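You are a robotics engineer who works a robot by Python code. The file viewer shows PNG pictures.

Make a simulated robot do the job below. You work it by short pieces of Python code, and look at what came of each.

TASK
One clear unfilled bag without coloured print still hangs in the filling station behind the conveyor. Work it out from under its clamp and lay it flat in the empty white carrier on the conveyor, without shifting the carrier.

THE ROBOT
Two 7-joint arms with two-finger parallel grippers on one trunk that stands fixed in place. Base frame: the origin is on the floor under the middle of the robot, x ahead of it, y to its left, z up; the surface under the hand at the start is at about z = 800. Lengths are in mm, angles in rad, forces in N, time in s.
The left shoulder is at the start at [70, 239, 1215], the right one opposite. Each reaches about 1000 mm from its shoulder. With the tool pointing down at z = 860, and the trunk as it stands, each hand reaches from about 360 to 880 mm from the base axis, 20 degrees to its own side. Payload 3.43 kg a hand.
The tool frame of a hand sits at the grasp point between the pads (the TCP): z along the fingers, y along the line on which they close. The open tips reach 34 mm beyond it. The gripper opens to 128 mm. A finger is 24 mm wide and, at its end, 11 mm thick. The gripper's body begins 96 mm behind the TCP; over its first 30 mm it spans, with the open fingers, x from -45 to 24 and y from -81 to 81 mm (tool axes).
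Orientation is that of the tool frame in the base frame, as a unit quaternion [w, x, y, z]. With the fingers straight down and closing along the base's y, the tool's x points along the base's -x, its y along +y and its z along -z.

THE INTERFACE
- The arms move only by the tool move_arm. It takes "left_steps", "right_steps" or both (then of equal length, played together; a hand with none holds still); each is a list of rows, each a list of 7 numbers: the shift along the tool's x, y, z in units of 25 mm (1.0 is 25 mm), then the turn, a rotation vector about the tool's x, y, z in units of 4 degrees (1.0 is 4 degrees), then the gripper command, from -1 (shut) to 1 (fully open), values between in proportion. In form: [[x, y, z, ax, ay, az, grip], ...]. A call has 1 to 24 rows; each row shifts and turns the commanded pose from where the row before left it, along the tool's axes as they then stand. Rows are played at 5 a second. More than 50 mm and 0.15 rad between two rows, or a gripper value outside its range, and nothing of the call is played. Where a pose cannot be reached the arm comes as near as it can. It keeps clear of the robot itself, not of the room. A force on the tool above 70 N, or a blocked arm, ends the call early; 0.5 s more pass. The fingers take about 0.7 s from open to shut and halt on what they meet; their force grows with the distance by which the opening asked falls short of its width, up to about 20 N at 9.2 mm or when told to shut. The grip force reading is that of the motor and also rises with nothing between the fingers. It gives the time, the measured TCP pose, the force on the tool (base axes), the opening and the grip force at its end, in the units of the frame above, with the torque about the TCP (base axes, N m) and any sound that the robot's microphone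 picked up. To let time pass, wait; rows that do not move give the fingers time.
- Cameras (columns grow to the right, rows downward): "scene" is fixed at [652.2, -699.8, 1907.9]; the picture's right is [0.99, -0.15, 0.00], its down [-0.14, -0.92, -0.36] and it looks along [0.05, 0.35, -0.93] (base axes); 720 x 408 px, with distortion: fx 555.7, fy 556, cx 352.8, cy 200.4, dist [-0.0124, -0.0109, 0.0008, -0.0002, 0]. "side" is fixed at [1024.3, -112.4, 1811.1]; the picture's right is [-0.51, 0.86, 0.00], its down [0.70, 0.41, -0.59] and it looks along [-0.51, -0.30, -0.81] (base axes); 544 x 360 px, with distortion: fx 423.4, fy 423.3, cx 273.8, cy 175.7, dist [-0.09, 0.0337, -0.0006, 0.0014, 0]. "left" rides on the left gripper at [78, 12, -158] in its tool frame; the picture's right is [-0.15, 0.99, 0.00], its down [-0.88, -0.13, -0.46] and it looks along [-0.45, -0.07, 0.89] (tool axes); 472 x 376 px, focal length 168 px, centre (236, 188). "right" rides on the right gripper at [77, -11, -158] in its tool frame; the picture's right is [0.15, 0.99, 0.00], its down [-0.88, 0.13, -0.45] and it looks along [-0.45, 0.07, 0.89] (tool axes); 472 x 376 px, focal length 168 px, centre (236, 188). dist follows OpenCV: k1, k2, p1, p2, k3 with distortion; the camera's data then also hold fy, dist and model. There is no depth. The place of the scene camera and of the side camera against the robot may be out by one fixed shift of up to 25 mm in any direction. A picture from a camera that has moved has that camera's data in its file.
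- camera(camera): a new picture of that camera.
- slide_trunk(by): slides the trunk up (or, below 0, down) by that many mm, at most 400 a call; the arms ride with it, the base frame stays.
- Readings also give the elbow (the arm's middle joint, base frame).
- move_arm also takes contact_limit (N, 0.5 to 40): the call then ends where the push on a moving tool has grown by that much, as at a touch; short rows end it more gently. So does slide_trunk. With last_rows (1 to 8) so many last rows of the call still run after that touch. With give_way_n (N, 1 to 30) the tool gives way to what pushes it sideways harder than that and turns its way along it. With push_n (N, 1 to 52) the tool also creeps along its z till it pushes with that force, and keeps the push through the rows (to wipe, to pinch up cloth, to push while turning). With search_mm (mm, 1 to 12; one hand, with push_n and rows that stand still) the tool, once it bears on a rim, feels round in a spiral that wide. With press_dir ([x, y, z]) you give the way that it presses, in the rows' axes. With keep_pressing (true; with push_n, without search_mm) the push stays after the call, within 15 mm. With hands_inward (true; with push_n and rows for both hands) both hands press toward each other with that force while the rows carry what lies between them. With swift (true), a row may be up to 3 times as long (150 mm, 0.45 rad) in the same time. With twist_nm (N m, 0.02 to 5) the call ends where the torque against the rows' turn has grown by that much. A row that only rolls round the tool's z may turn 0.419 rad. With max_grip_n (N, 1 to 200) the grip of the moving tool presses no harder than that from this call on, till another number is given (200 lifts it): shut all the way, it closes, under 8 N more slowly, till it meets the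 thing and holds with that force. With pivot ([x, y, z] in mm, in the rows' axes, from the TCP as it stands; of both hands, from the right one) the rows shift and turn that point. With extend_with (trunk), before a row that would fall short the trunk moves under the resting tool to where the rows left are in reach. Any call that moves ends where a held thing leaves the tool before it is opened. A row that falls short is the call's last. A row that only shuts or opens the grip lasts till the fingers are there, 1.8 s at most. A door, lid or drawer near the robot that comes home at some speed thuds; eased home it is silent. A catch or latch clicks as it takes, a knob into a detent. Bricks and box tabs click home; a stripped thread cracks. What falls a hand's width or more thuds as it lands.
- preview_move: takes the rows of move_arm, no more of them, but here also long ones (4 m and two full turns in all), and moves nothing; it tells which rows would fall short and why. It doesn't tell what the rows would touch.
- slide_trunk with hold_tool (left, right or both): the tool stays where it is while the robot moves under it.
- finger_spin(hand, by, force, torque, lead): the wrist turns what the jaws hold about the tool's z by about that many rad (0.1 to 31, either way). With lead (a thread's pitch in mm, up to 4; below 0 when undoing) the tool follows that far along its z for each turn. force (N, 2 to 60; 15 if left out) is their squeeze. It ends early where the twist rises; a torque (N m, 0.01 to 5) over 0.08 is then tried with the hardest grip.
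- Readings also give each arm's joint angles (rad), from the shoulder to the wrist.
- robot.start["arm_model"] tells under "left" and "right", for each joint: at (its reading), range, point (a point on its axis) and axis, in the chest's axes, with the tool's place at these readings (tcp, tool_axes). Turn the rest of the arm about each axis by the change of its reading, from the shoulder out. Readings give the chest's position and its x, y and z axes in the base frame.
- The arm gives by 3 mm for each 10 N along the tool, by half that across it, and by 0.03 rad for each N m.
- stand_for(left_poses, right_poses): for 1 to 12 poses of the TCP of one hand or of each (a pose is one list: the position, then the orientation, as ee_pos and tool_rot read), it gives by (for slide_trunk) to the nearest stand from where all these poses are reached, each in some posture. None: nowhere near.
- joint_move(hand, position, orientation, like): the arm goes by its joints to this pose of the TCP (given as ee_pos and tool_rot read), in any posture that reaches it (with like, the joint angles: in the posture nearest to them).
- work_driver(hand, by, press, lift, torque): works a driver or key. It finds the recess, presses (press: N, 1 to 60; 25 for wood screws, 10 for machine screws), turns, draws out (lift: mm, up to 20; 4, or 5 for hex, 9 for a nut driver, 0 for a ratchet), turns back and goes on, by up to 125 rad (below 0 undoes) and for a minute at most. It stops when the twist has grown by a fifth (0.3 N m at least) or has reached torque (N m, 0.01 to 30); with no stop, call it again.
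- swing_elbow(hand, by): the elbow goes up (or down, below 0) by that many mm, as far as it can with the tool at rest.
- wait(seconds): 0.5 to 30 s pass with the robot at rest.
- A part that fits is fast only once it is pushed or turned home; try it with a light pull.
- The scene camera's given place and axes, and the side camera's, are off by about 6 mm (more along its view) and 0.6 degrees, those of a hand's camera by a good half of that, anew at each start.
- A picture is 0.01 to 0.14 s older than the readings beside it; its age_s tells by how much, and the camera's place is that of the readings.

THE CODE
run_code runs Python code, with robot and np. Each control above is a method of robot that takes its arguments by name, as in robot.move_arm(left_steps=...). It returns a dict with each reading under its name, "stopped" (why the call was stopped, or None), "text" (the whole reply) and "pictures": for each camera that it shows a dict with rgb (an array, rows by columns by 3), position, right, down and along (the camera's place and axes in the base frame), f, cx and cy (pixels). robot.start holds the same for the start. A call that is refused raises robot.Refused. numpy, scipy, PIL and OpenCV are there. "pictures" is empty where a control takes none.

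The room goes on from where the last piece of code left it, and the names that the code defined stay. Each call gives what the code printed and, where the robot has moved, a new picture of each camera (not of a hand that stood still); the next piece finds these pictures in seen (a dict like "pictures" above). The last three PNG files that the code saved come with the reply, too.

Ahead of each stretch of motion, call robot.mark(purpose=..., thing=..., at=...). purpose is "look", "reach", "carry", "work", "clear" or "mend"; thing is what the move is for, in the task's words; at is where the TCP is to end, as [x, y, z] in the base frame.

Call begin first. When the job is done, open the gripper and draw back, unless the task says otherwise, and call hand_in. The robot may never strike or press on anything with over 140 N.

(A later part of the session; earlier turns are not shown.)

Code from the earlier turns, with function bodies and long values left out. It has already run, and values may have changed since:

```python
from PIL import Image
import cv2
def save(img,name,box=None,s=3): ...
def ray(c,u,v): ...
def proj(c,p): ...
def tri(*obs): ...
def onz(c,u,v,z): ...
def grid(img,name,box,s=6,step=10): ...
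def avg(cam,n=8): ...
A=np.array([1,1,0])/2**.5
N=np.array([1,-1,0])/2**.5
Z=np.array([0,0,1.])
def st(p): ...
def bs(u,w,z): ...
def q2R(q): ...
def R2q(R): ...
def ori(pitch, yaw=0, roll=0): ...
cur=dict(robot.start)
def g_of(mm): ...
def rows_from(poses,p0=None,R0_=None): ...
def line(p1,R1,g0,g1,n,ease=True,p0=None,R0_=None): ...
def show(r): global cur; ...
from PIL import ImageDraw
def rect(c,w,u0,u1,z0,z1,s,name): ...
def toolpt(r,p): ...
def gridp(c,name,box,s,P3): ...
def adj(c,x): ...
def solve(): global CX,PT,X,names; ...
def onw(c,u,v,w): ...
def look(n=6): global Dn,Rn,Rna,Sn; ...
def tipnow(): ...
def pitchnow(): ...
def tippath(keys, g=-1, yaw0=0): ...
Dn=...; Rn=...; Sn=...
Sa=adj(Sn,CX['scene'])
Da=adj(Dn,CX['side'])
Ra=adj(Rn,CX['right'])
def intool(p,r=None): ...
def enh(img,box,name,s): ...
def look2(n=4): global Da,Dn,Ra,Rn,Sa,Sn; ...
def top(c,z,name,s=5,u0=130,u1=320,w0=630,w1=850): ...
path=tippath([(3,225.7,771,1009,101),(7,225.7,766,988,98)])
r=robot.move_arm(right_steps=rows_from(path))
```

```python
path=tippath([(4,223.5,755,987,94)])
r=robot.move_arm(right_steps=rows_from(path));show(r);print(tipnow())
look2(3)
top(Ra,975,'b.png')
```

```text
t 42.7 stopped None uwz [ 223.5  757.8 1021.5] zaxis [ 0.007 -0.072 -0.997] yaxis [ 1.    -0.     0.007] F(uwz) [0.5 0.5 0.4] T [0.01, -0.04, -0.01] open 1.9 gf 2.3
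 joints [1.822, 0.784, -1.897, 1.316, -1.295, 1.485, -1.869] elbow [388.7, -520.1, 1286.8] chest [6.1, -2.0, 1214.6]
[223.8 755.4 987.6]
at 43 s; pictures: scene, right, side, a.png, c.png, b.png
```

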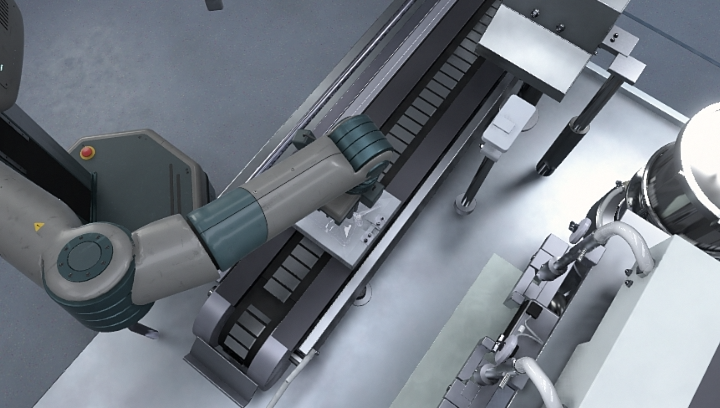

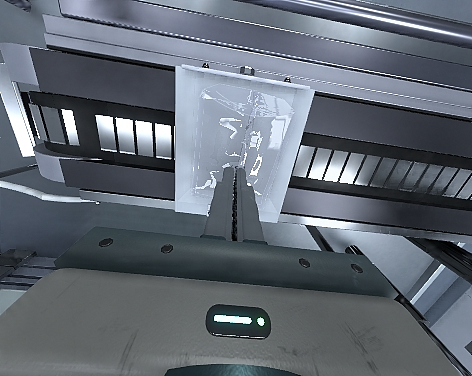

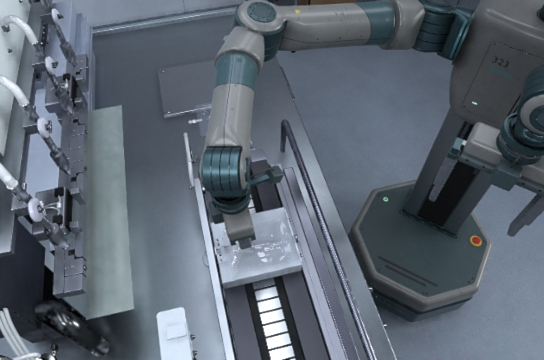

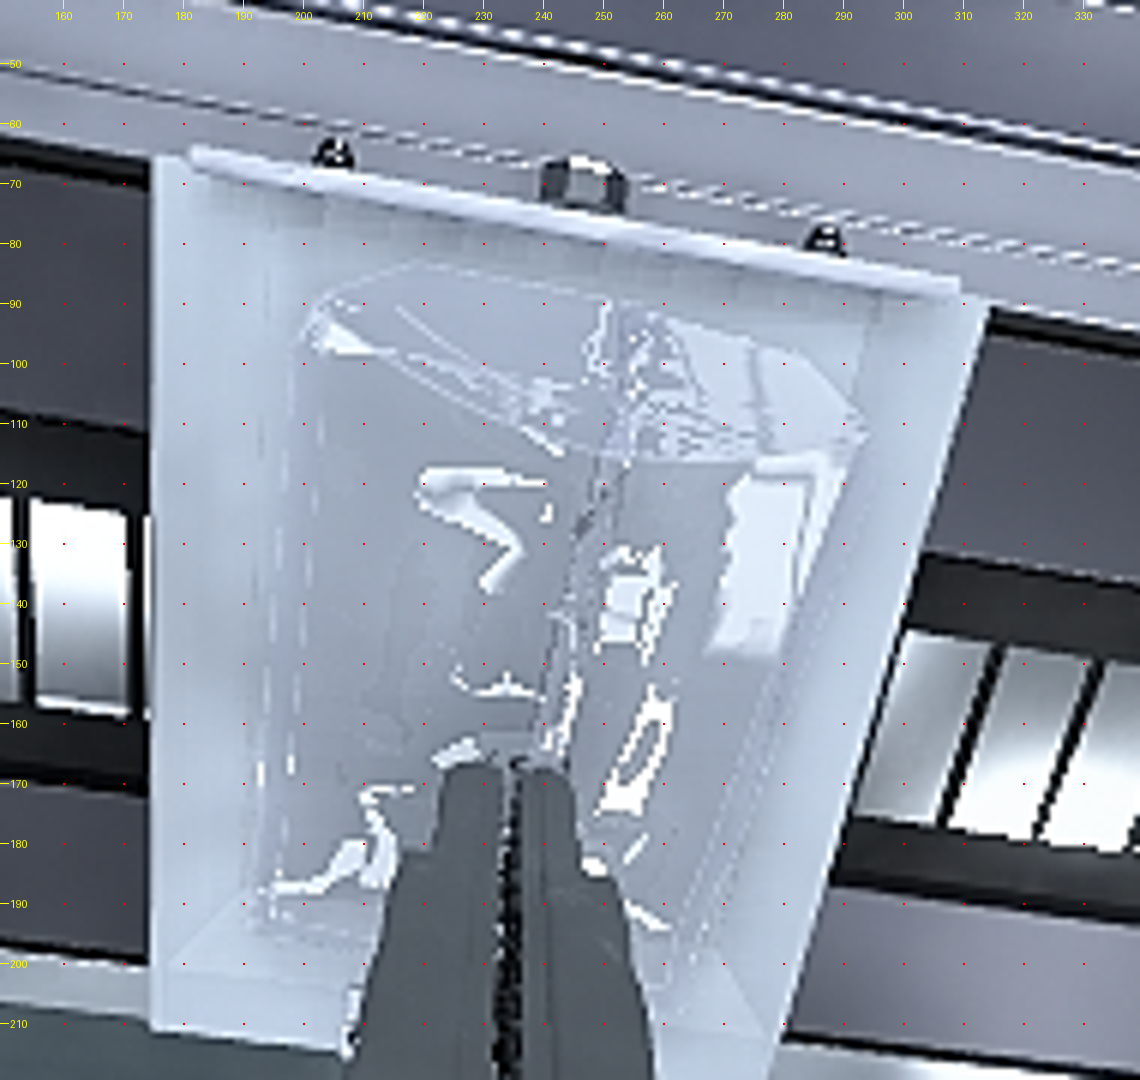

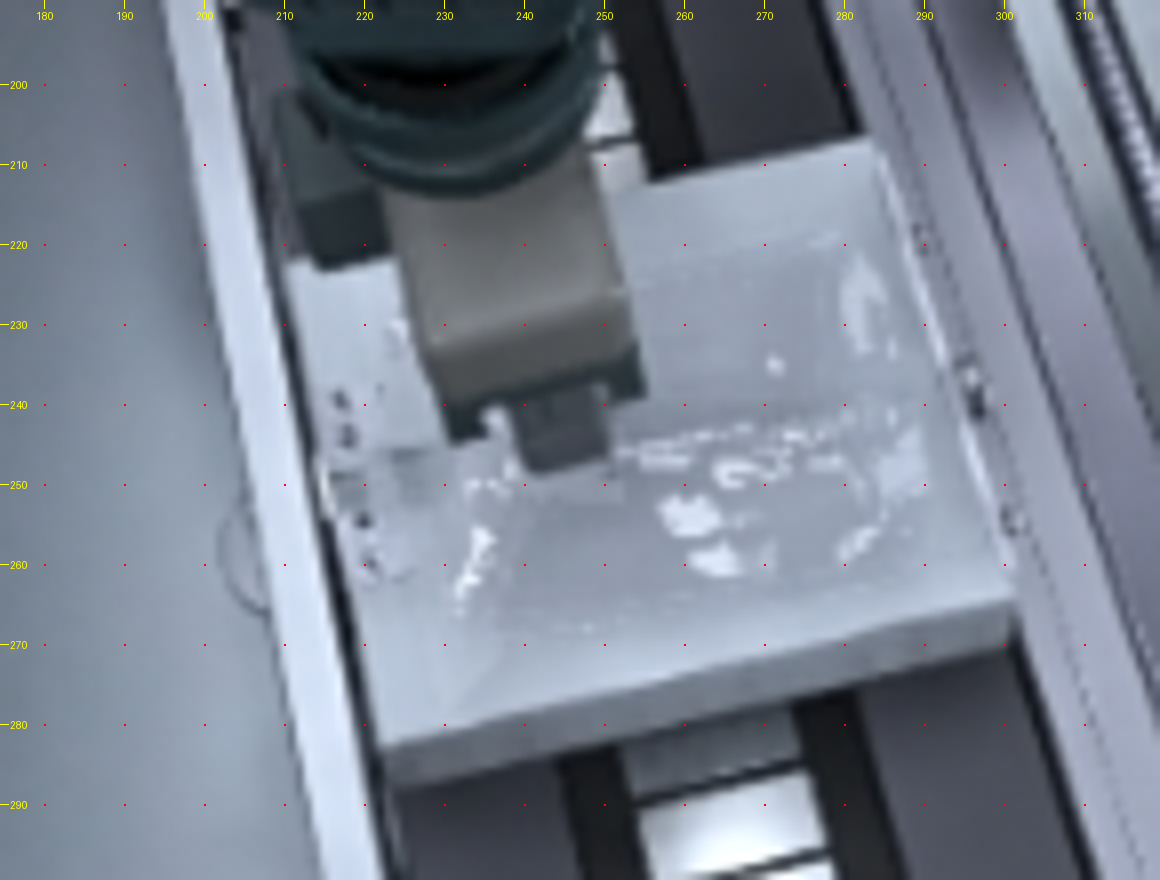

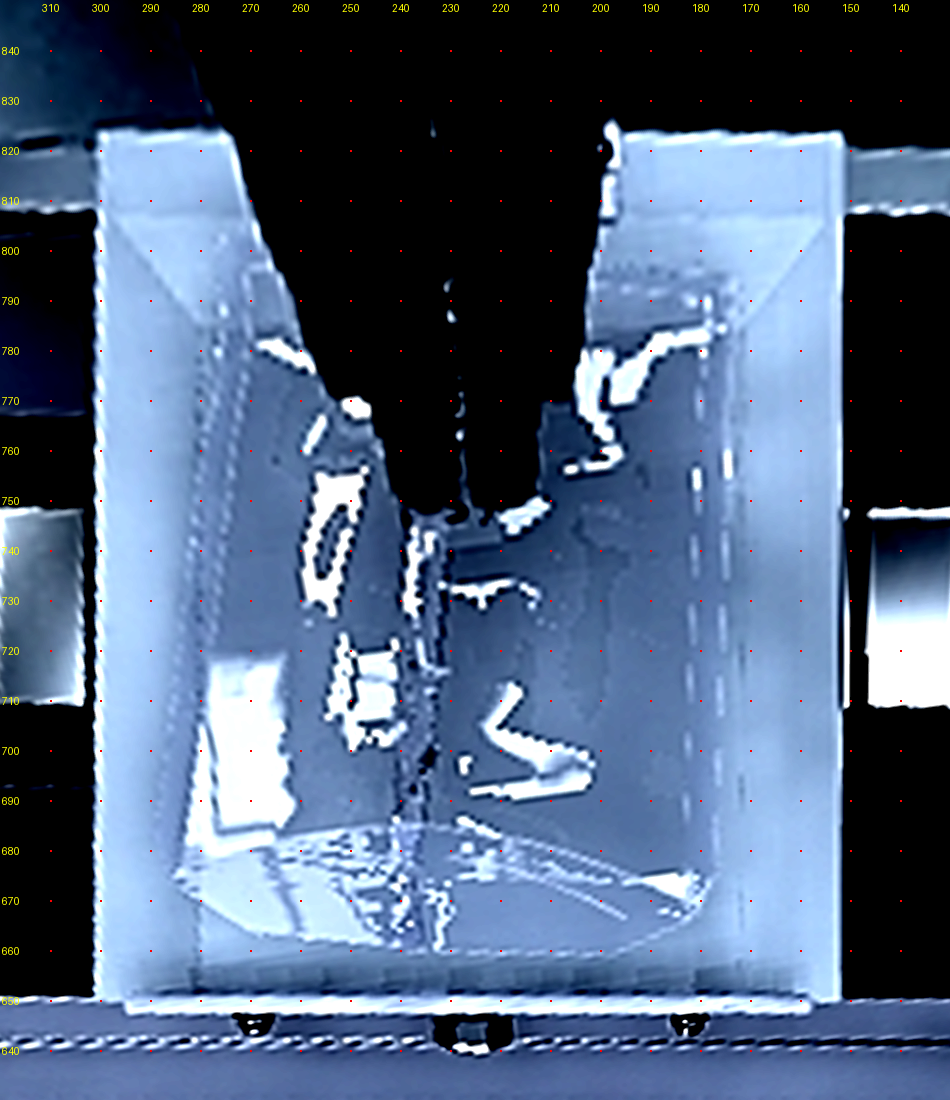

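```python
robot.mark(purpose='clear',thing='clear unfilled bag',at=[float(x) for x in bs(224,757,1027)])
path=tippath([(2,224,755,988,94),(4,225,754,994,93)],g=g_of(46))
r=robot.move_arm(right_steps=rows_from(path));show(r);print(tipnow())
look2(3)
top(Ra,975,'b.png')
```

```text
t 43.9 stopped None uwz [ 224.3  755.  1026. ] zaxis [-0.009 -0.053 -0.999] yaxis [ 1.     0.001 -0.009] F(uwz) [0.4 0.5 0. ] T [-0.01, 0.01, 0.02] open 45.3 gf 0.5
 joints [1.836, 0.777, -1.902, 1.33, -1.309, 1.497, -1.847] elbow [390.9, -520.7, 1287.7] chest [6.0, -2.0, 1214.6]
[224.  753.3 992. ]
at 44 s; pictures: scene, right, side, a.png, c.png, b.png
```

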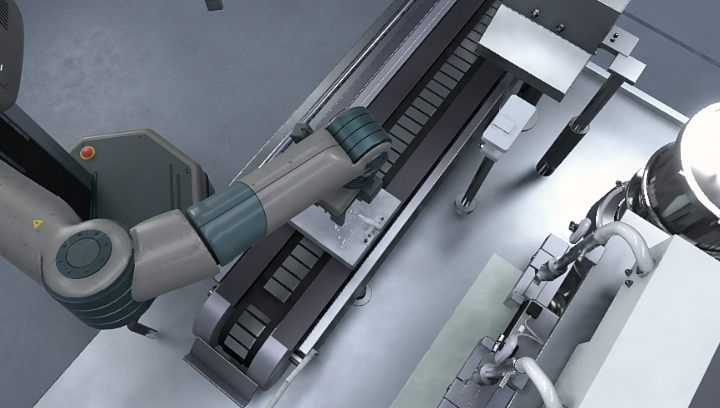

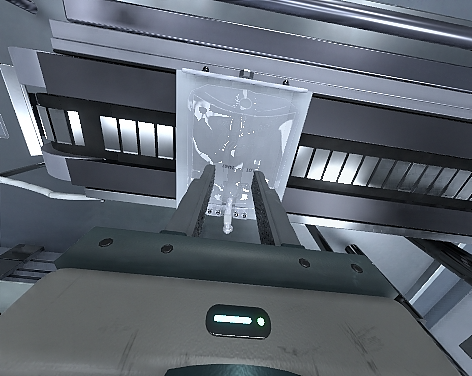

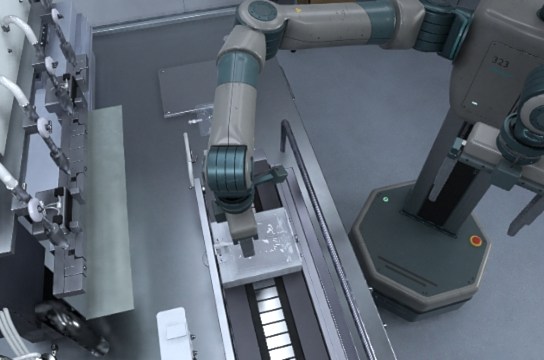

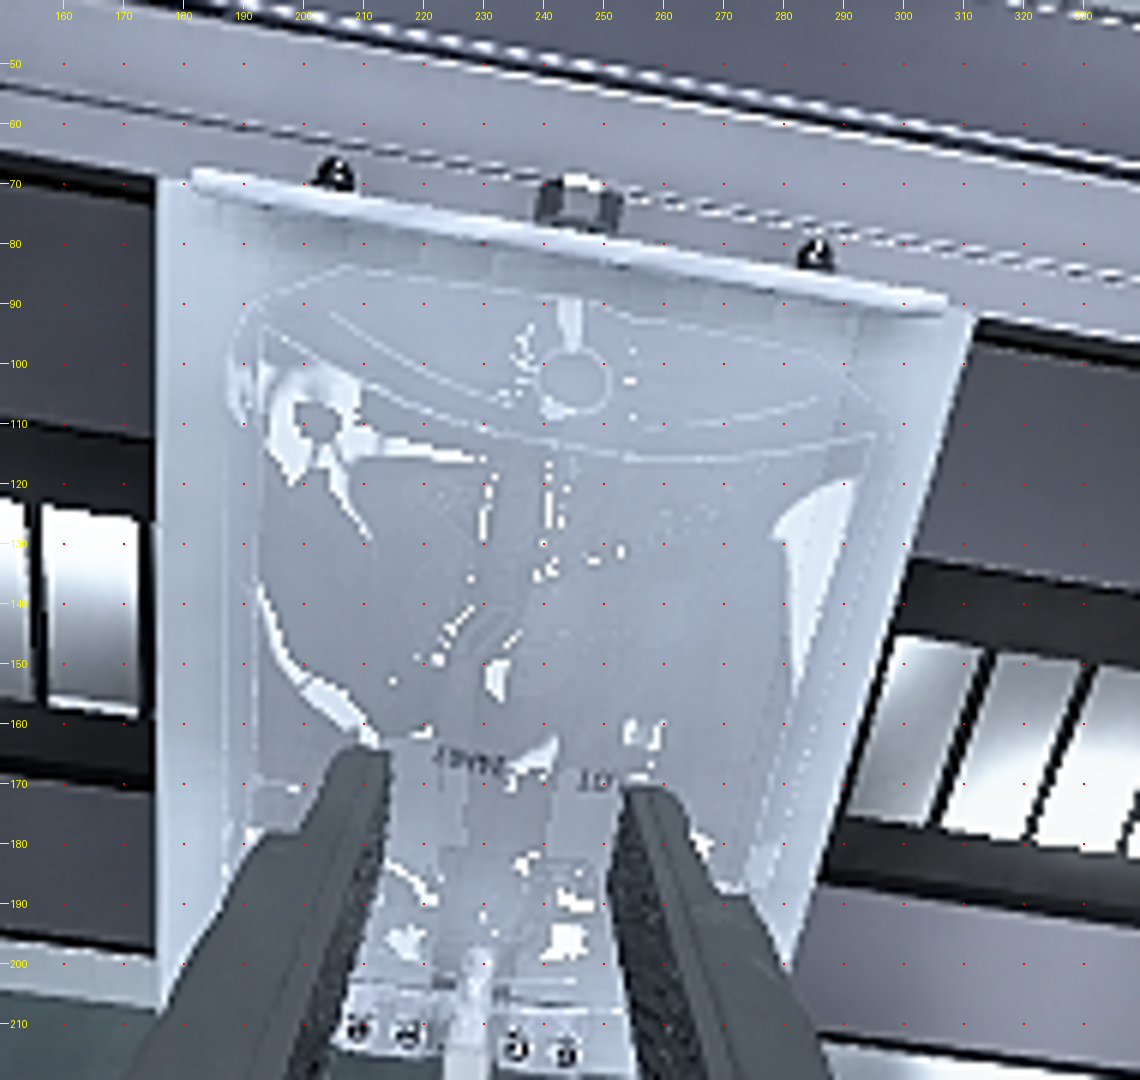

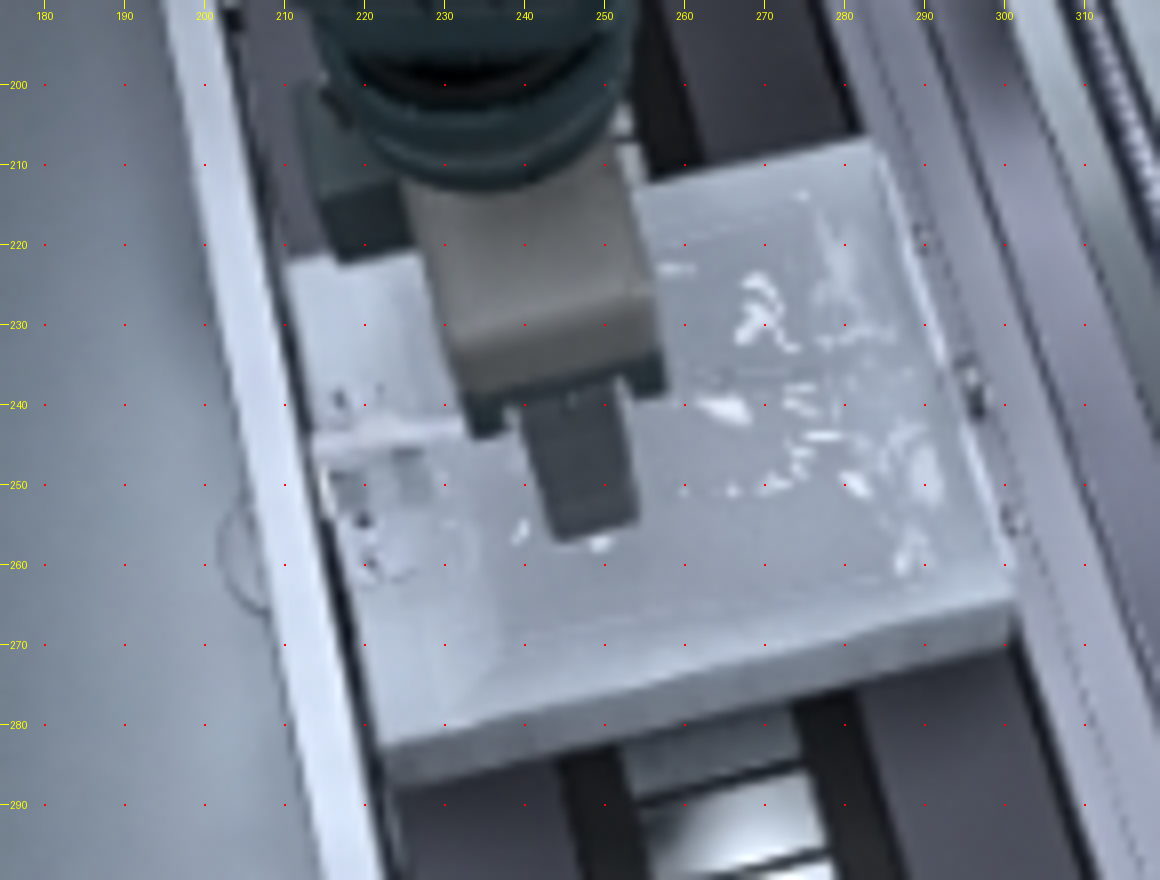

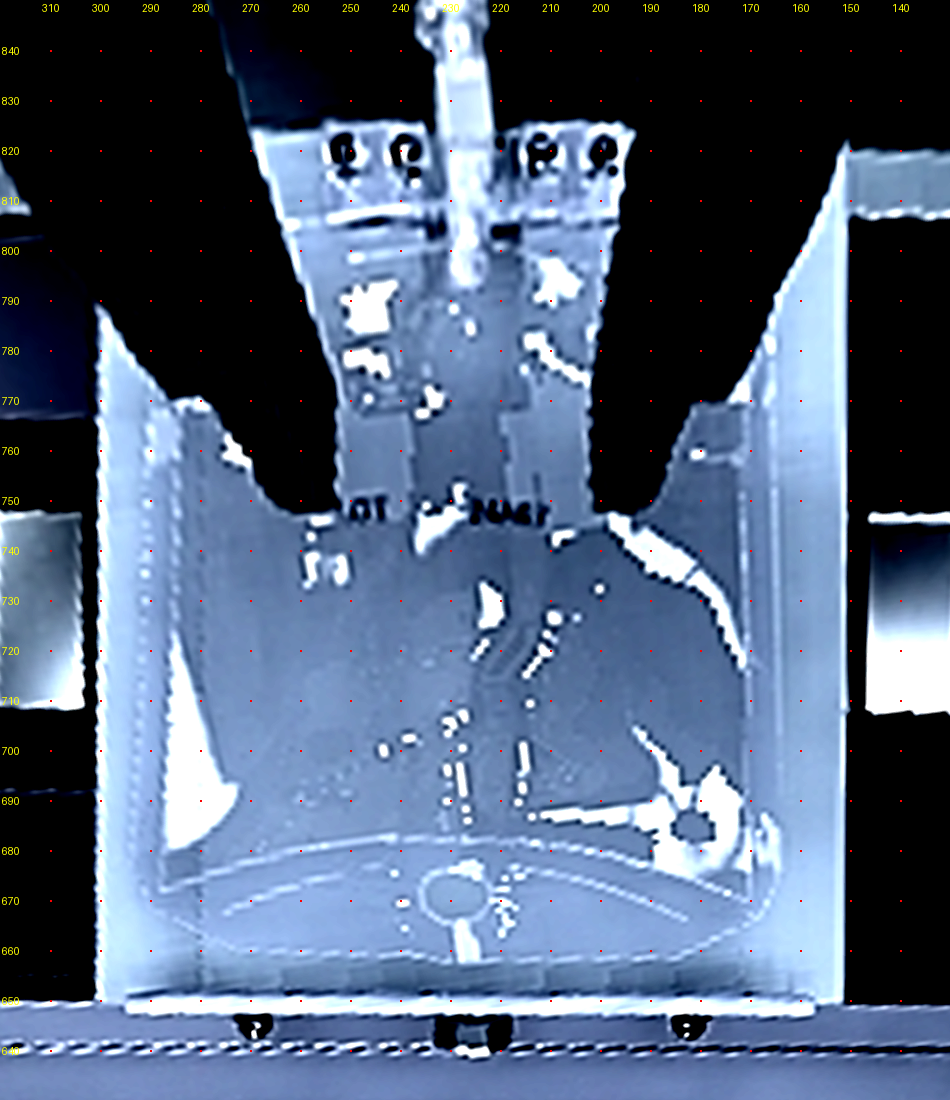

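```python
look2(8)
grid(Rn['rgb'],'a.png',(190,160,280,245),s=12)
grid(Sn['rgb'],'b.png',(320,185,410,275),s=12)
grid(Dn['rgb'],'c.png',(195,215,265,290),s=14)
```

```text
at 44 s; pictures: a.png, b.png, c.png
```

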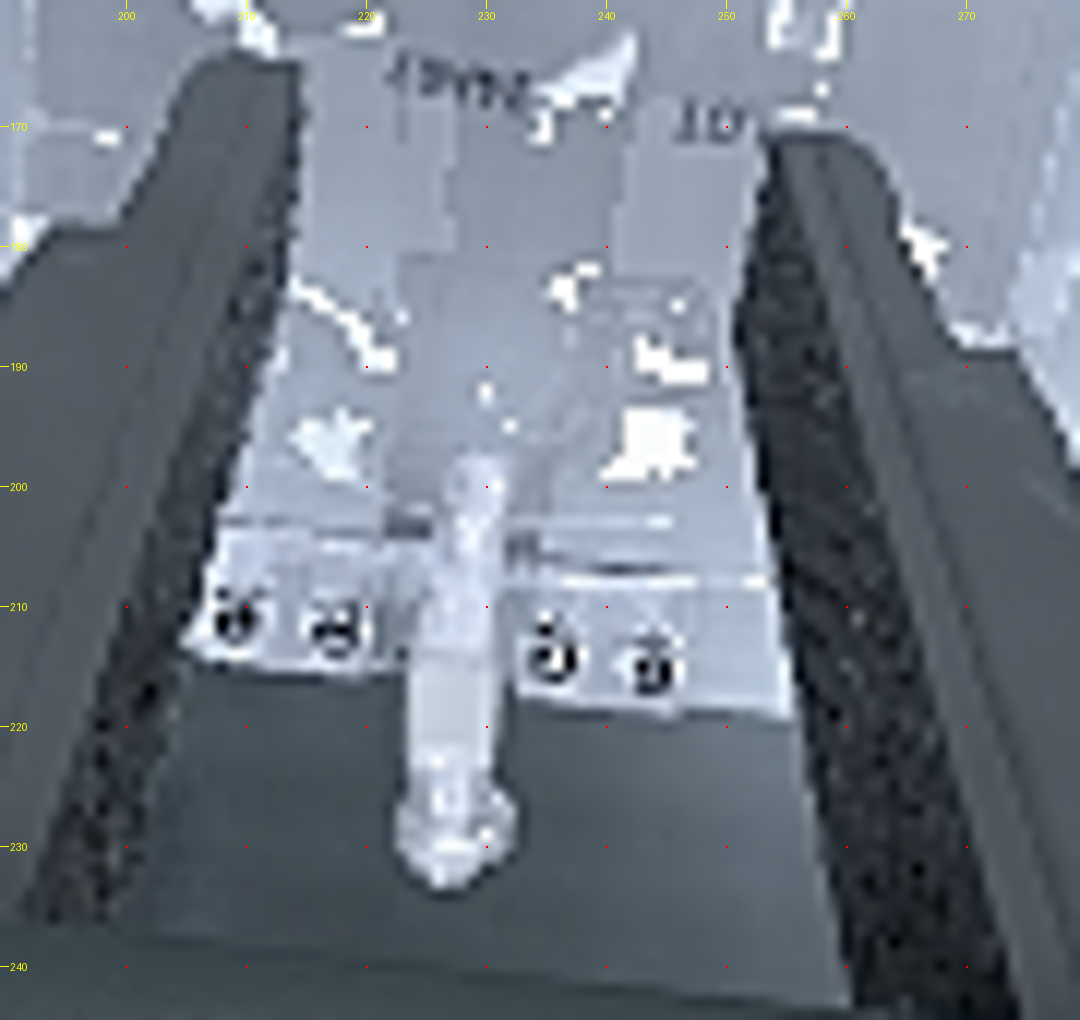

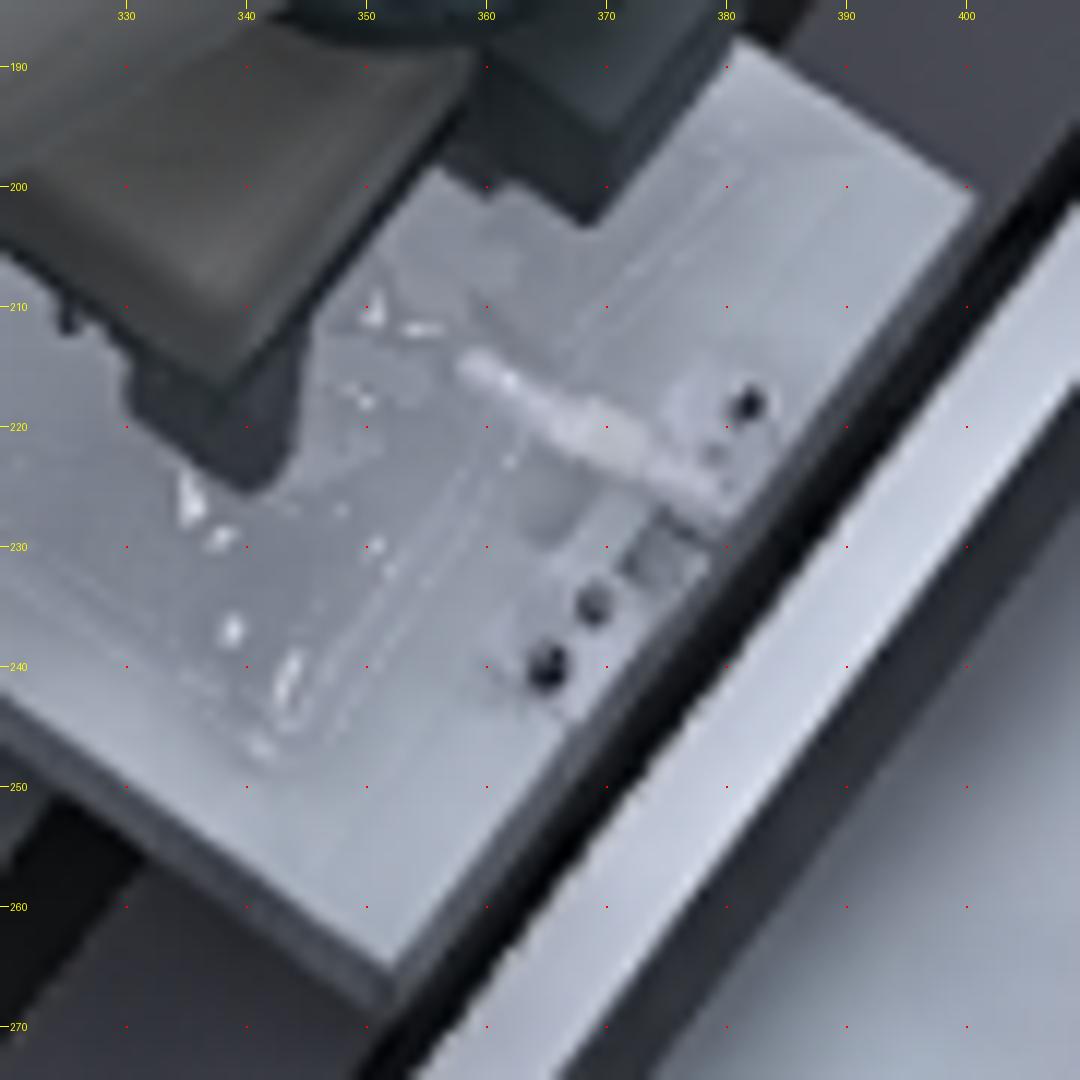

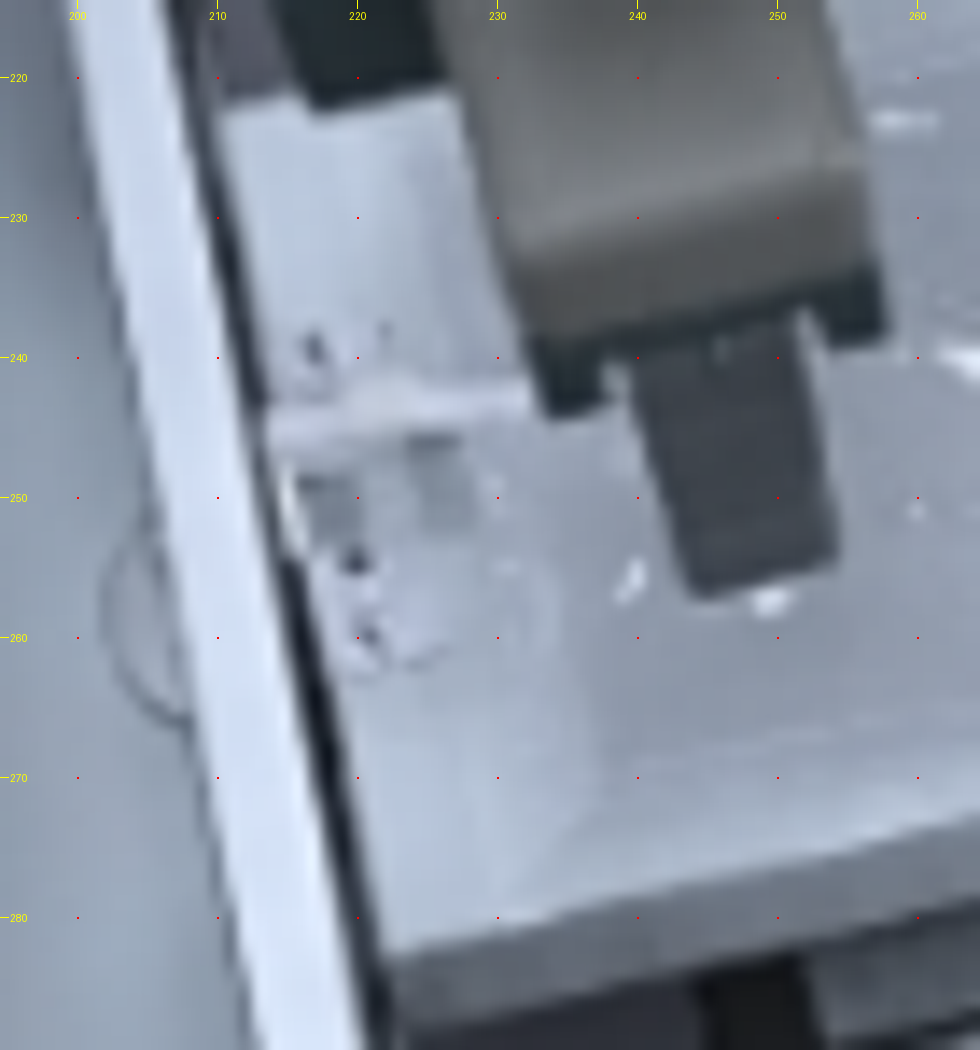

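```python
for k,o in {
'port tip':[(Da,213.3,245),(Ra,226.5,231),(Sa,379,225.5)],
'sleeve start':[(Da,226,243.5),(Ra,227.5,210),(Sa,366,219.5)],
'tube inner end':[(Ra,229.5,197.5),(Sa,358,214.3)],
'screw4':[(Ra,209,211),(Sa,365.3,240),(Da,217,239.5)],
'screw1':[(Ra,243.5,215),(Sa,381.8,218),(Da,220.8,259.7)],
}.items():
    p,e=tri(*o);print(k,st(p),e)
r6=dict(cur);R6,S6,D6=Rn,Sn,Dn
```

```text
port tip [ 227.1  820.7 1014.5] [0.4, 0.3, 0.4]
sleeve start [ 225.2  795.  1005.3] [0.2, 0.2, 0.1]
tube inner end [ 225.4  778.2 1003.2] [0.1, 0.1]
screw4 [200.4 812.3 985.3] [0.4, 0.1, 0.4]
screw1 [249.5 812.3 985.5] [0.4, 0.4, 0.4]
at 44 s; pictures: none, as the robot has not moved
```

```python
look2(20)
def enh2(c,box,name,s,lo,hi):
    g=c['rgb'].astype(float).mean(2)
    o=np.clip((g-cv2.GaussianBlur(np.clip(g,lo,hi),(0,0),4))*9+128,0,255).astype(np.uint8)
    grid(np.dstack([o]*3),name,box,s)
enh2(Sn,(295,175,410,275),'a.png',10,120,190)
enh2(Dn,(200,200,310,290),'b.png',11,140,200)
enh2(Rn,(165,60,320,240),'c.png',7,140,210)
```

```text
at 44 s; pictures: a.png, b.png, c.png
```

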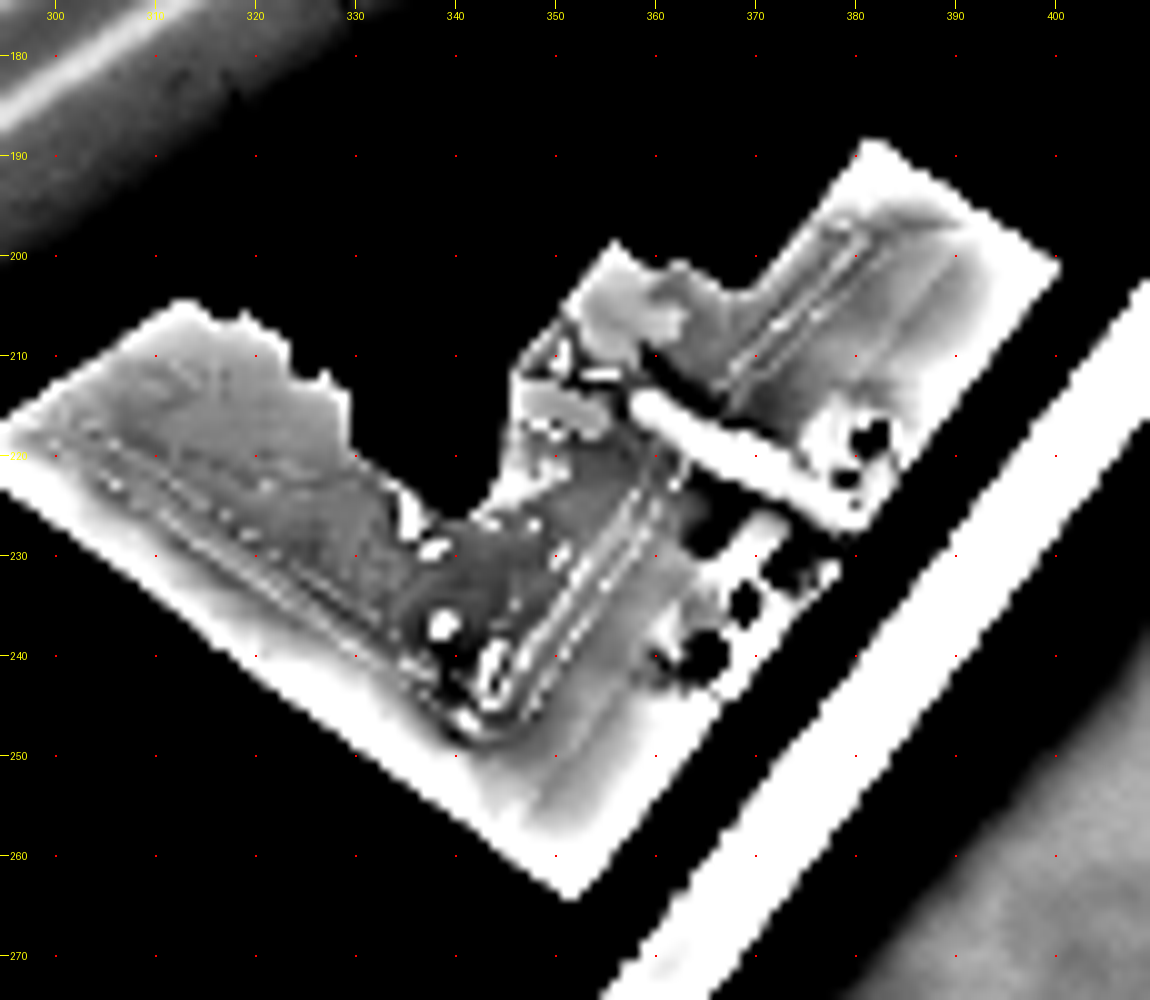

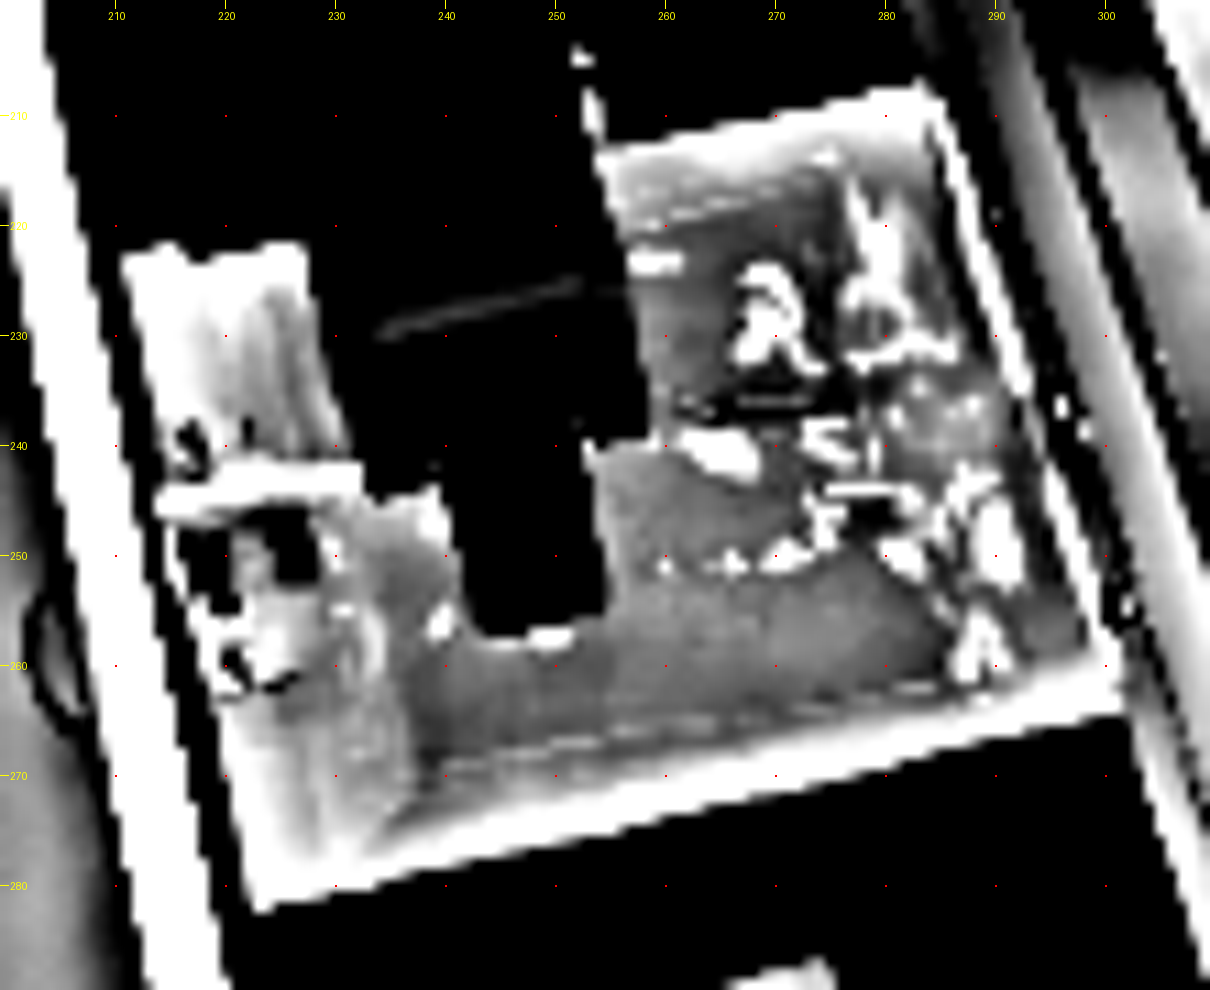

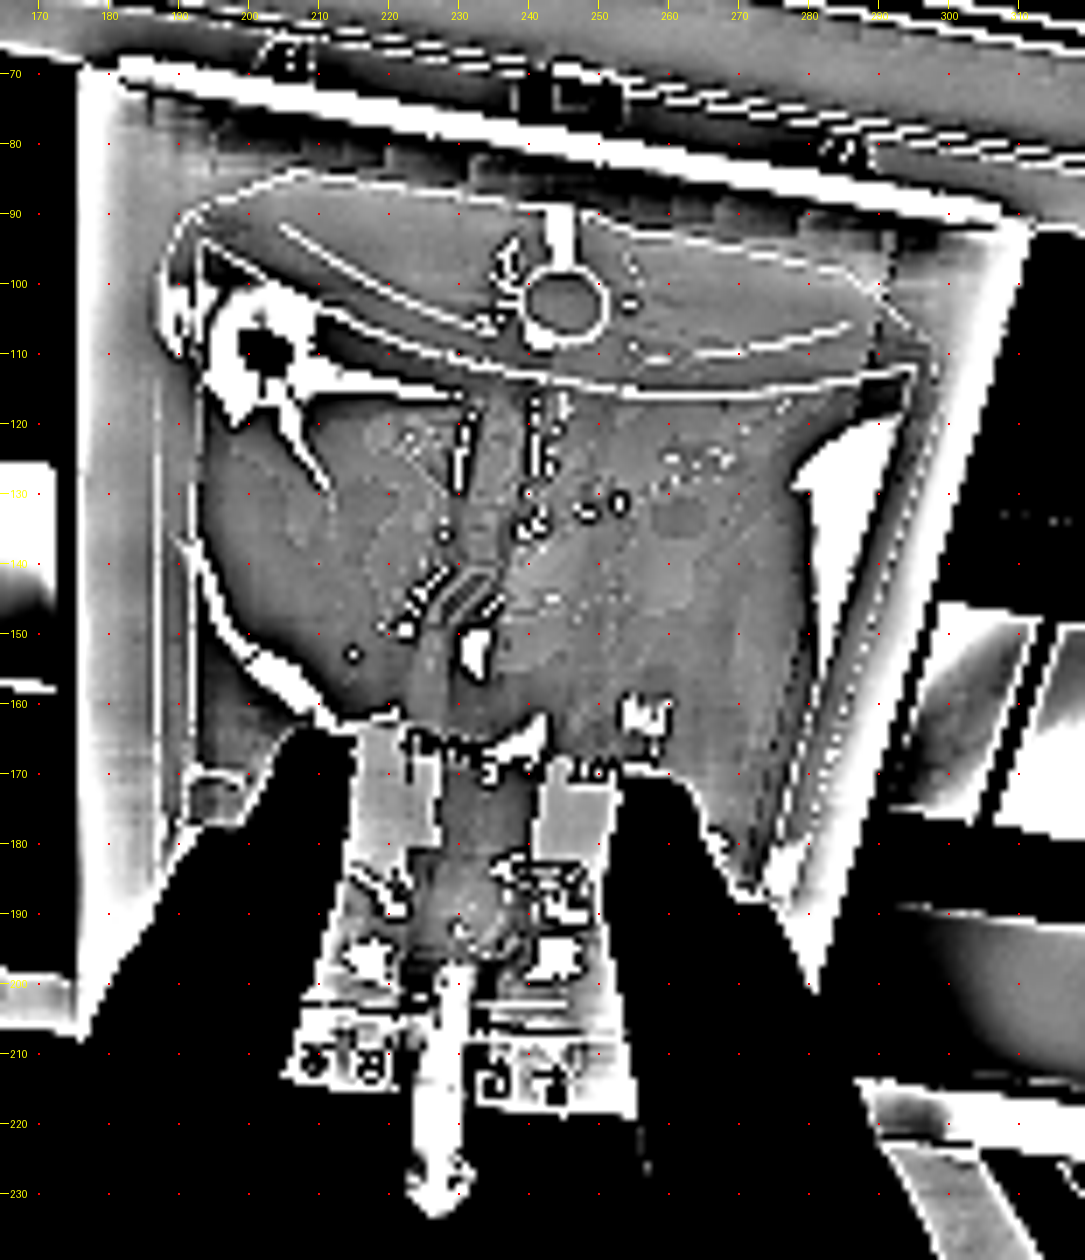

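```python
robot.mark(purpose='work',thing='clear unfilled bag, smoothed flat in the carrier',at=[float(x) for x in bs(225,767,1011)])
K=[(225,760,994,92,46),(225,767,992,90,46),(225,767,987,90,49),(225,767,983,90,54),(225,767,980,90,59),(225,767,978,90,64),(225,767,976.5,90,69)]
path=[(bs(u,w,z)-ori(p).apply([0,0,34]),ori(p),g_of(g)) for u,w,z,p,g in K]
r=robot.move_arm(right_steps=rows_from(path),contact_limit=3);show(r);print(tipnow())
look2(6)
grid(Sn['rgb'],'b.png',(320,185,410,275),s=12)
grid(Rn['rgb'],'a.png',(160,50,330,245),s=6)
```

```text
t 45.8 stopped None uwz [ 225.6  767.6 1008.7] zaxis [ 0.006 -0.002 -1.   ] yaxis [1.    0.    0.006] F(uwz) [-0.8 -1.1 -0.2] T [0.03, 0.02, -0.01] open 68.6 gf 0.1
 joints [1.815, 0.782, -1.908, 1.339, -1.365, 1.445, -1.84] elbow [388.9, -519.4, 1281.9] chest [6.0, -2.1, 1214.6]
[225.8 767.5 974.7]
at 48 s; pictures: scene, right, side, c.png, b.png, a.png
```

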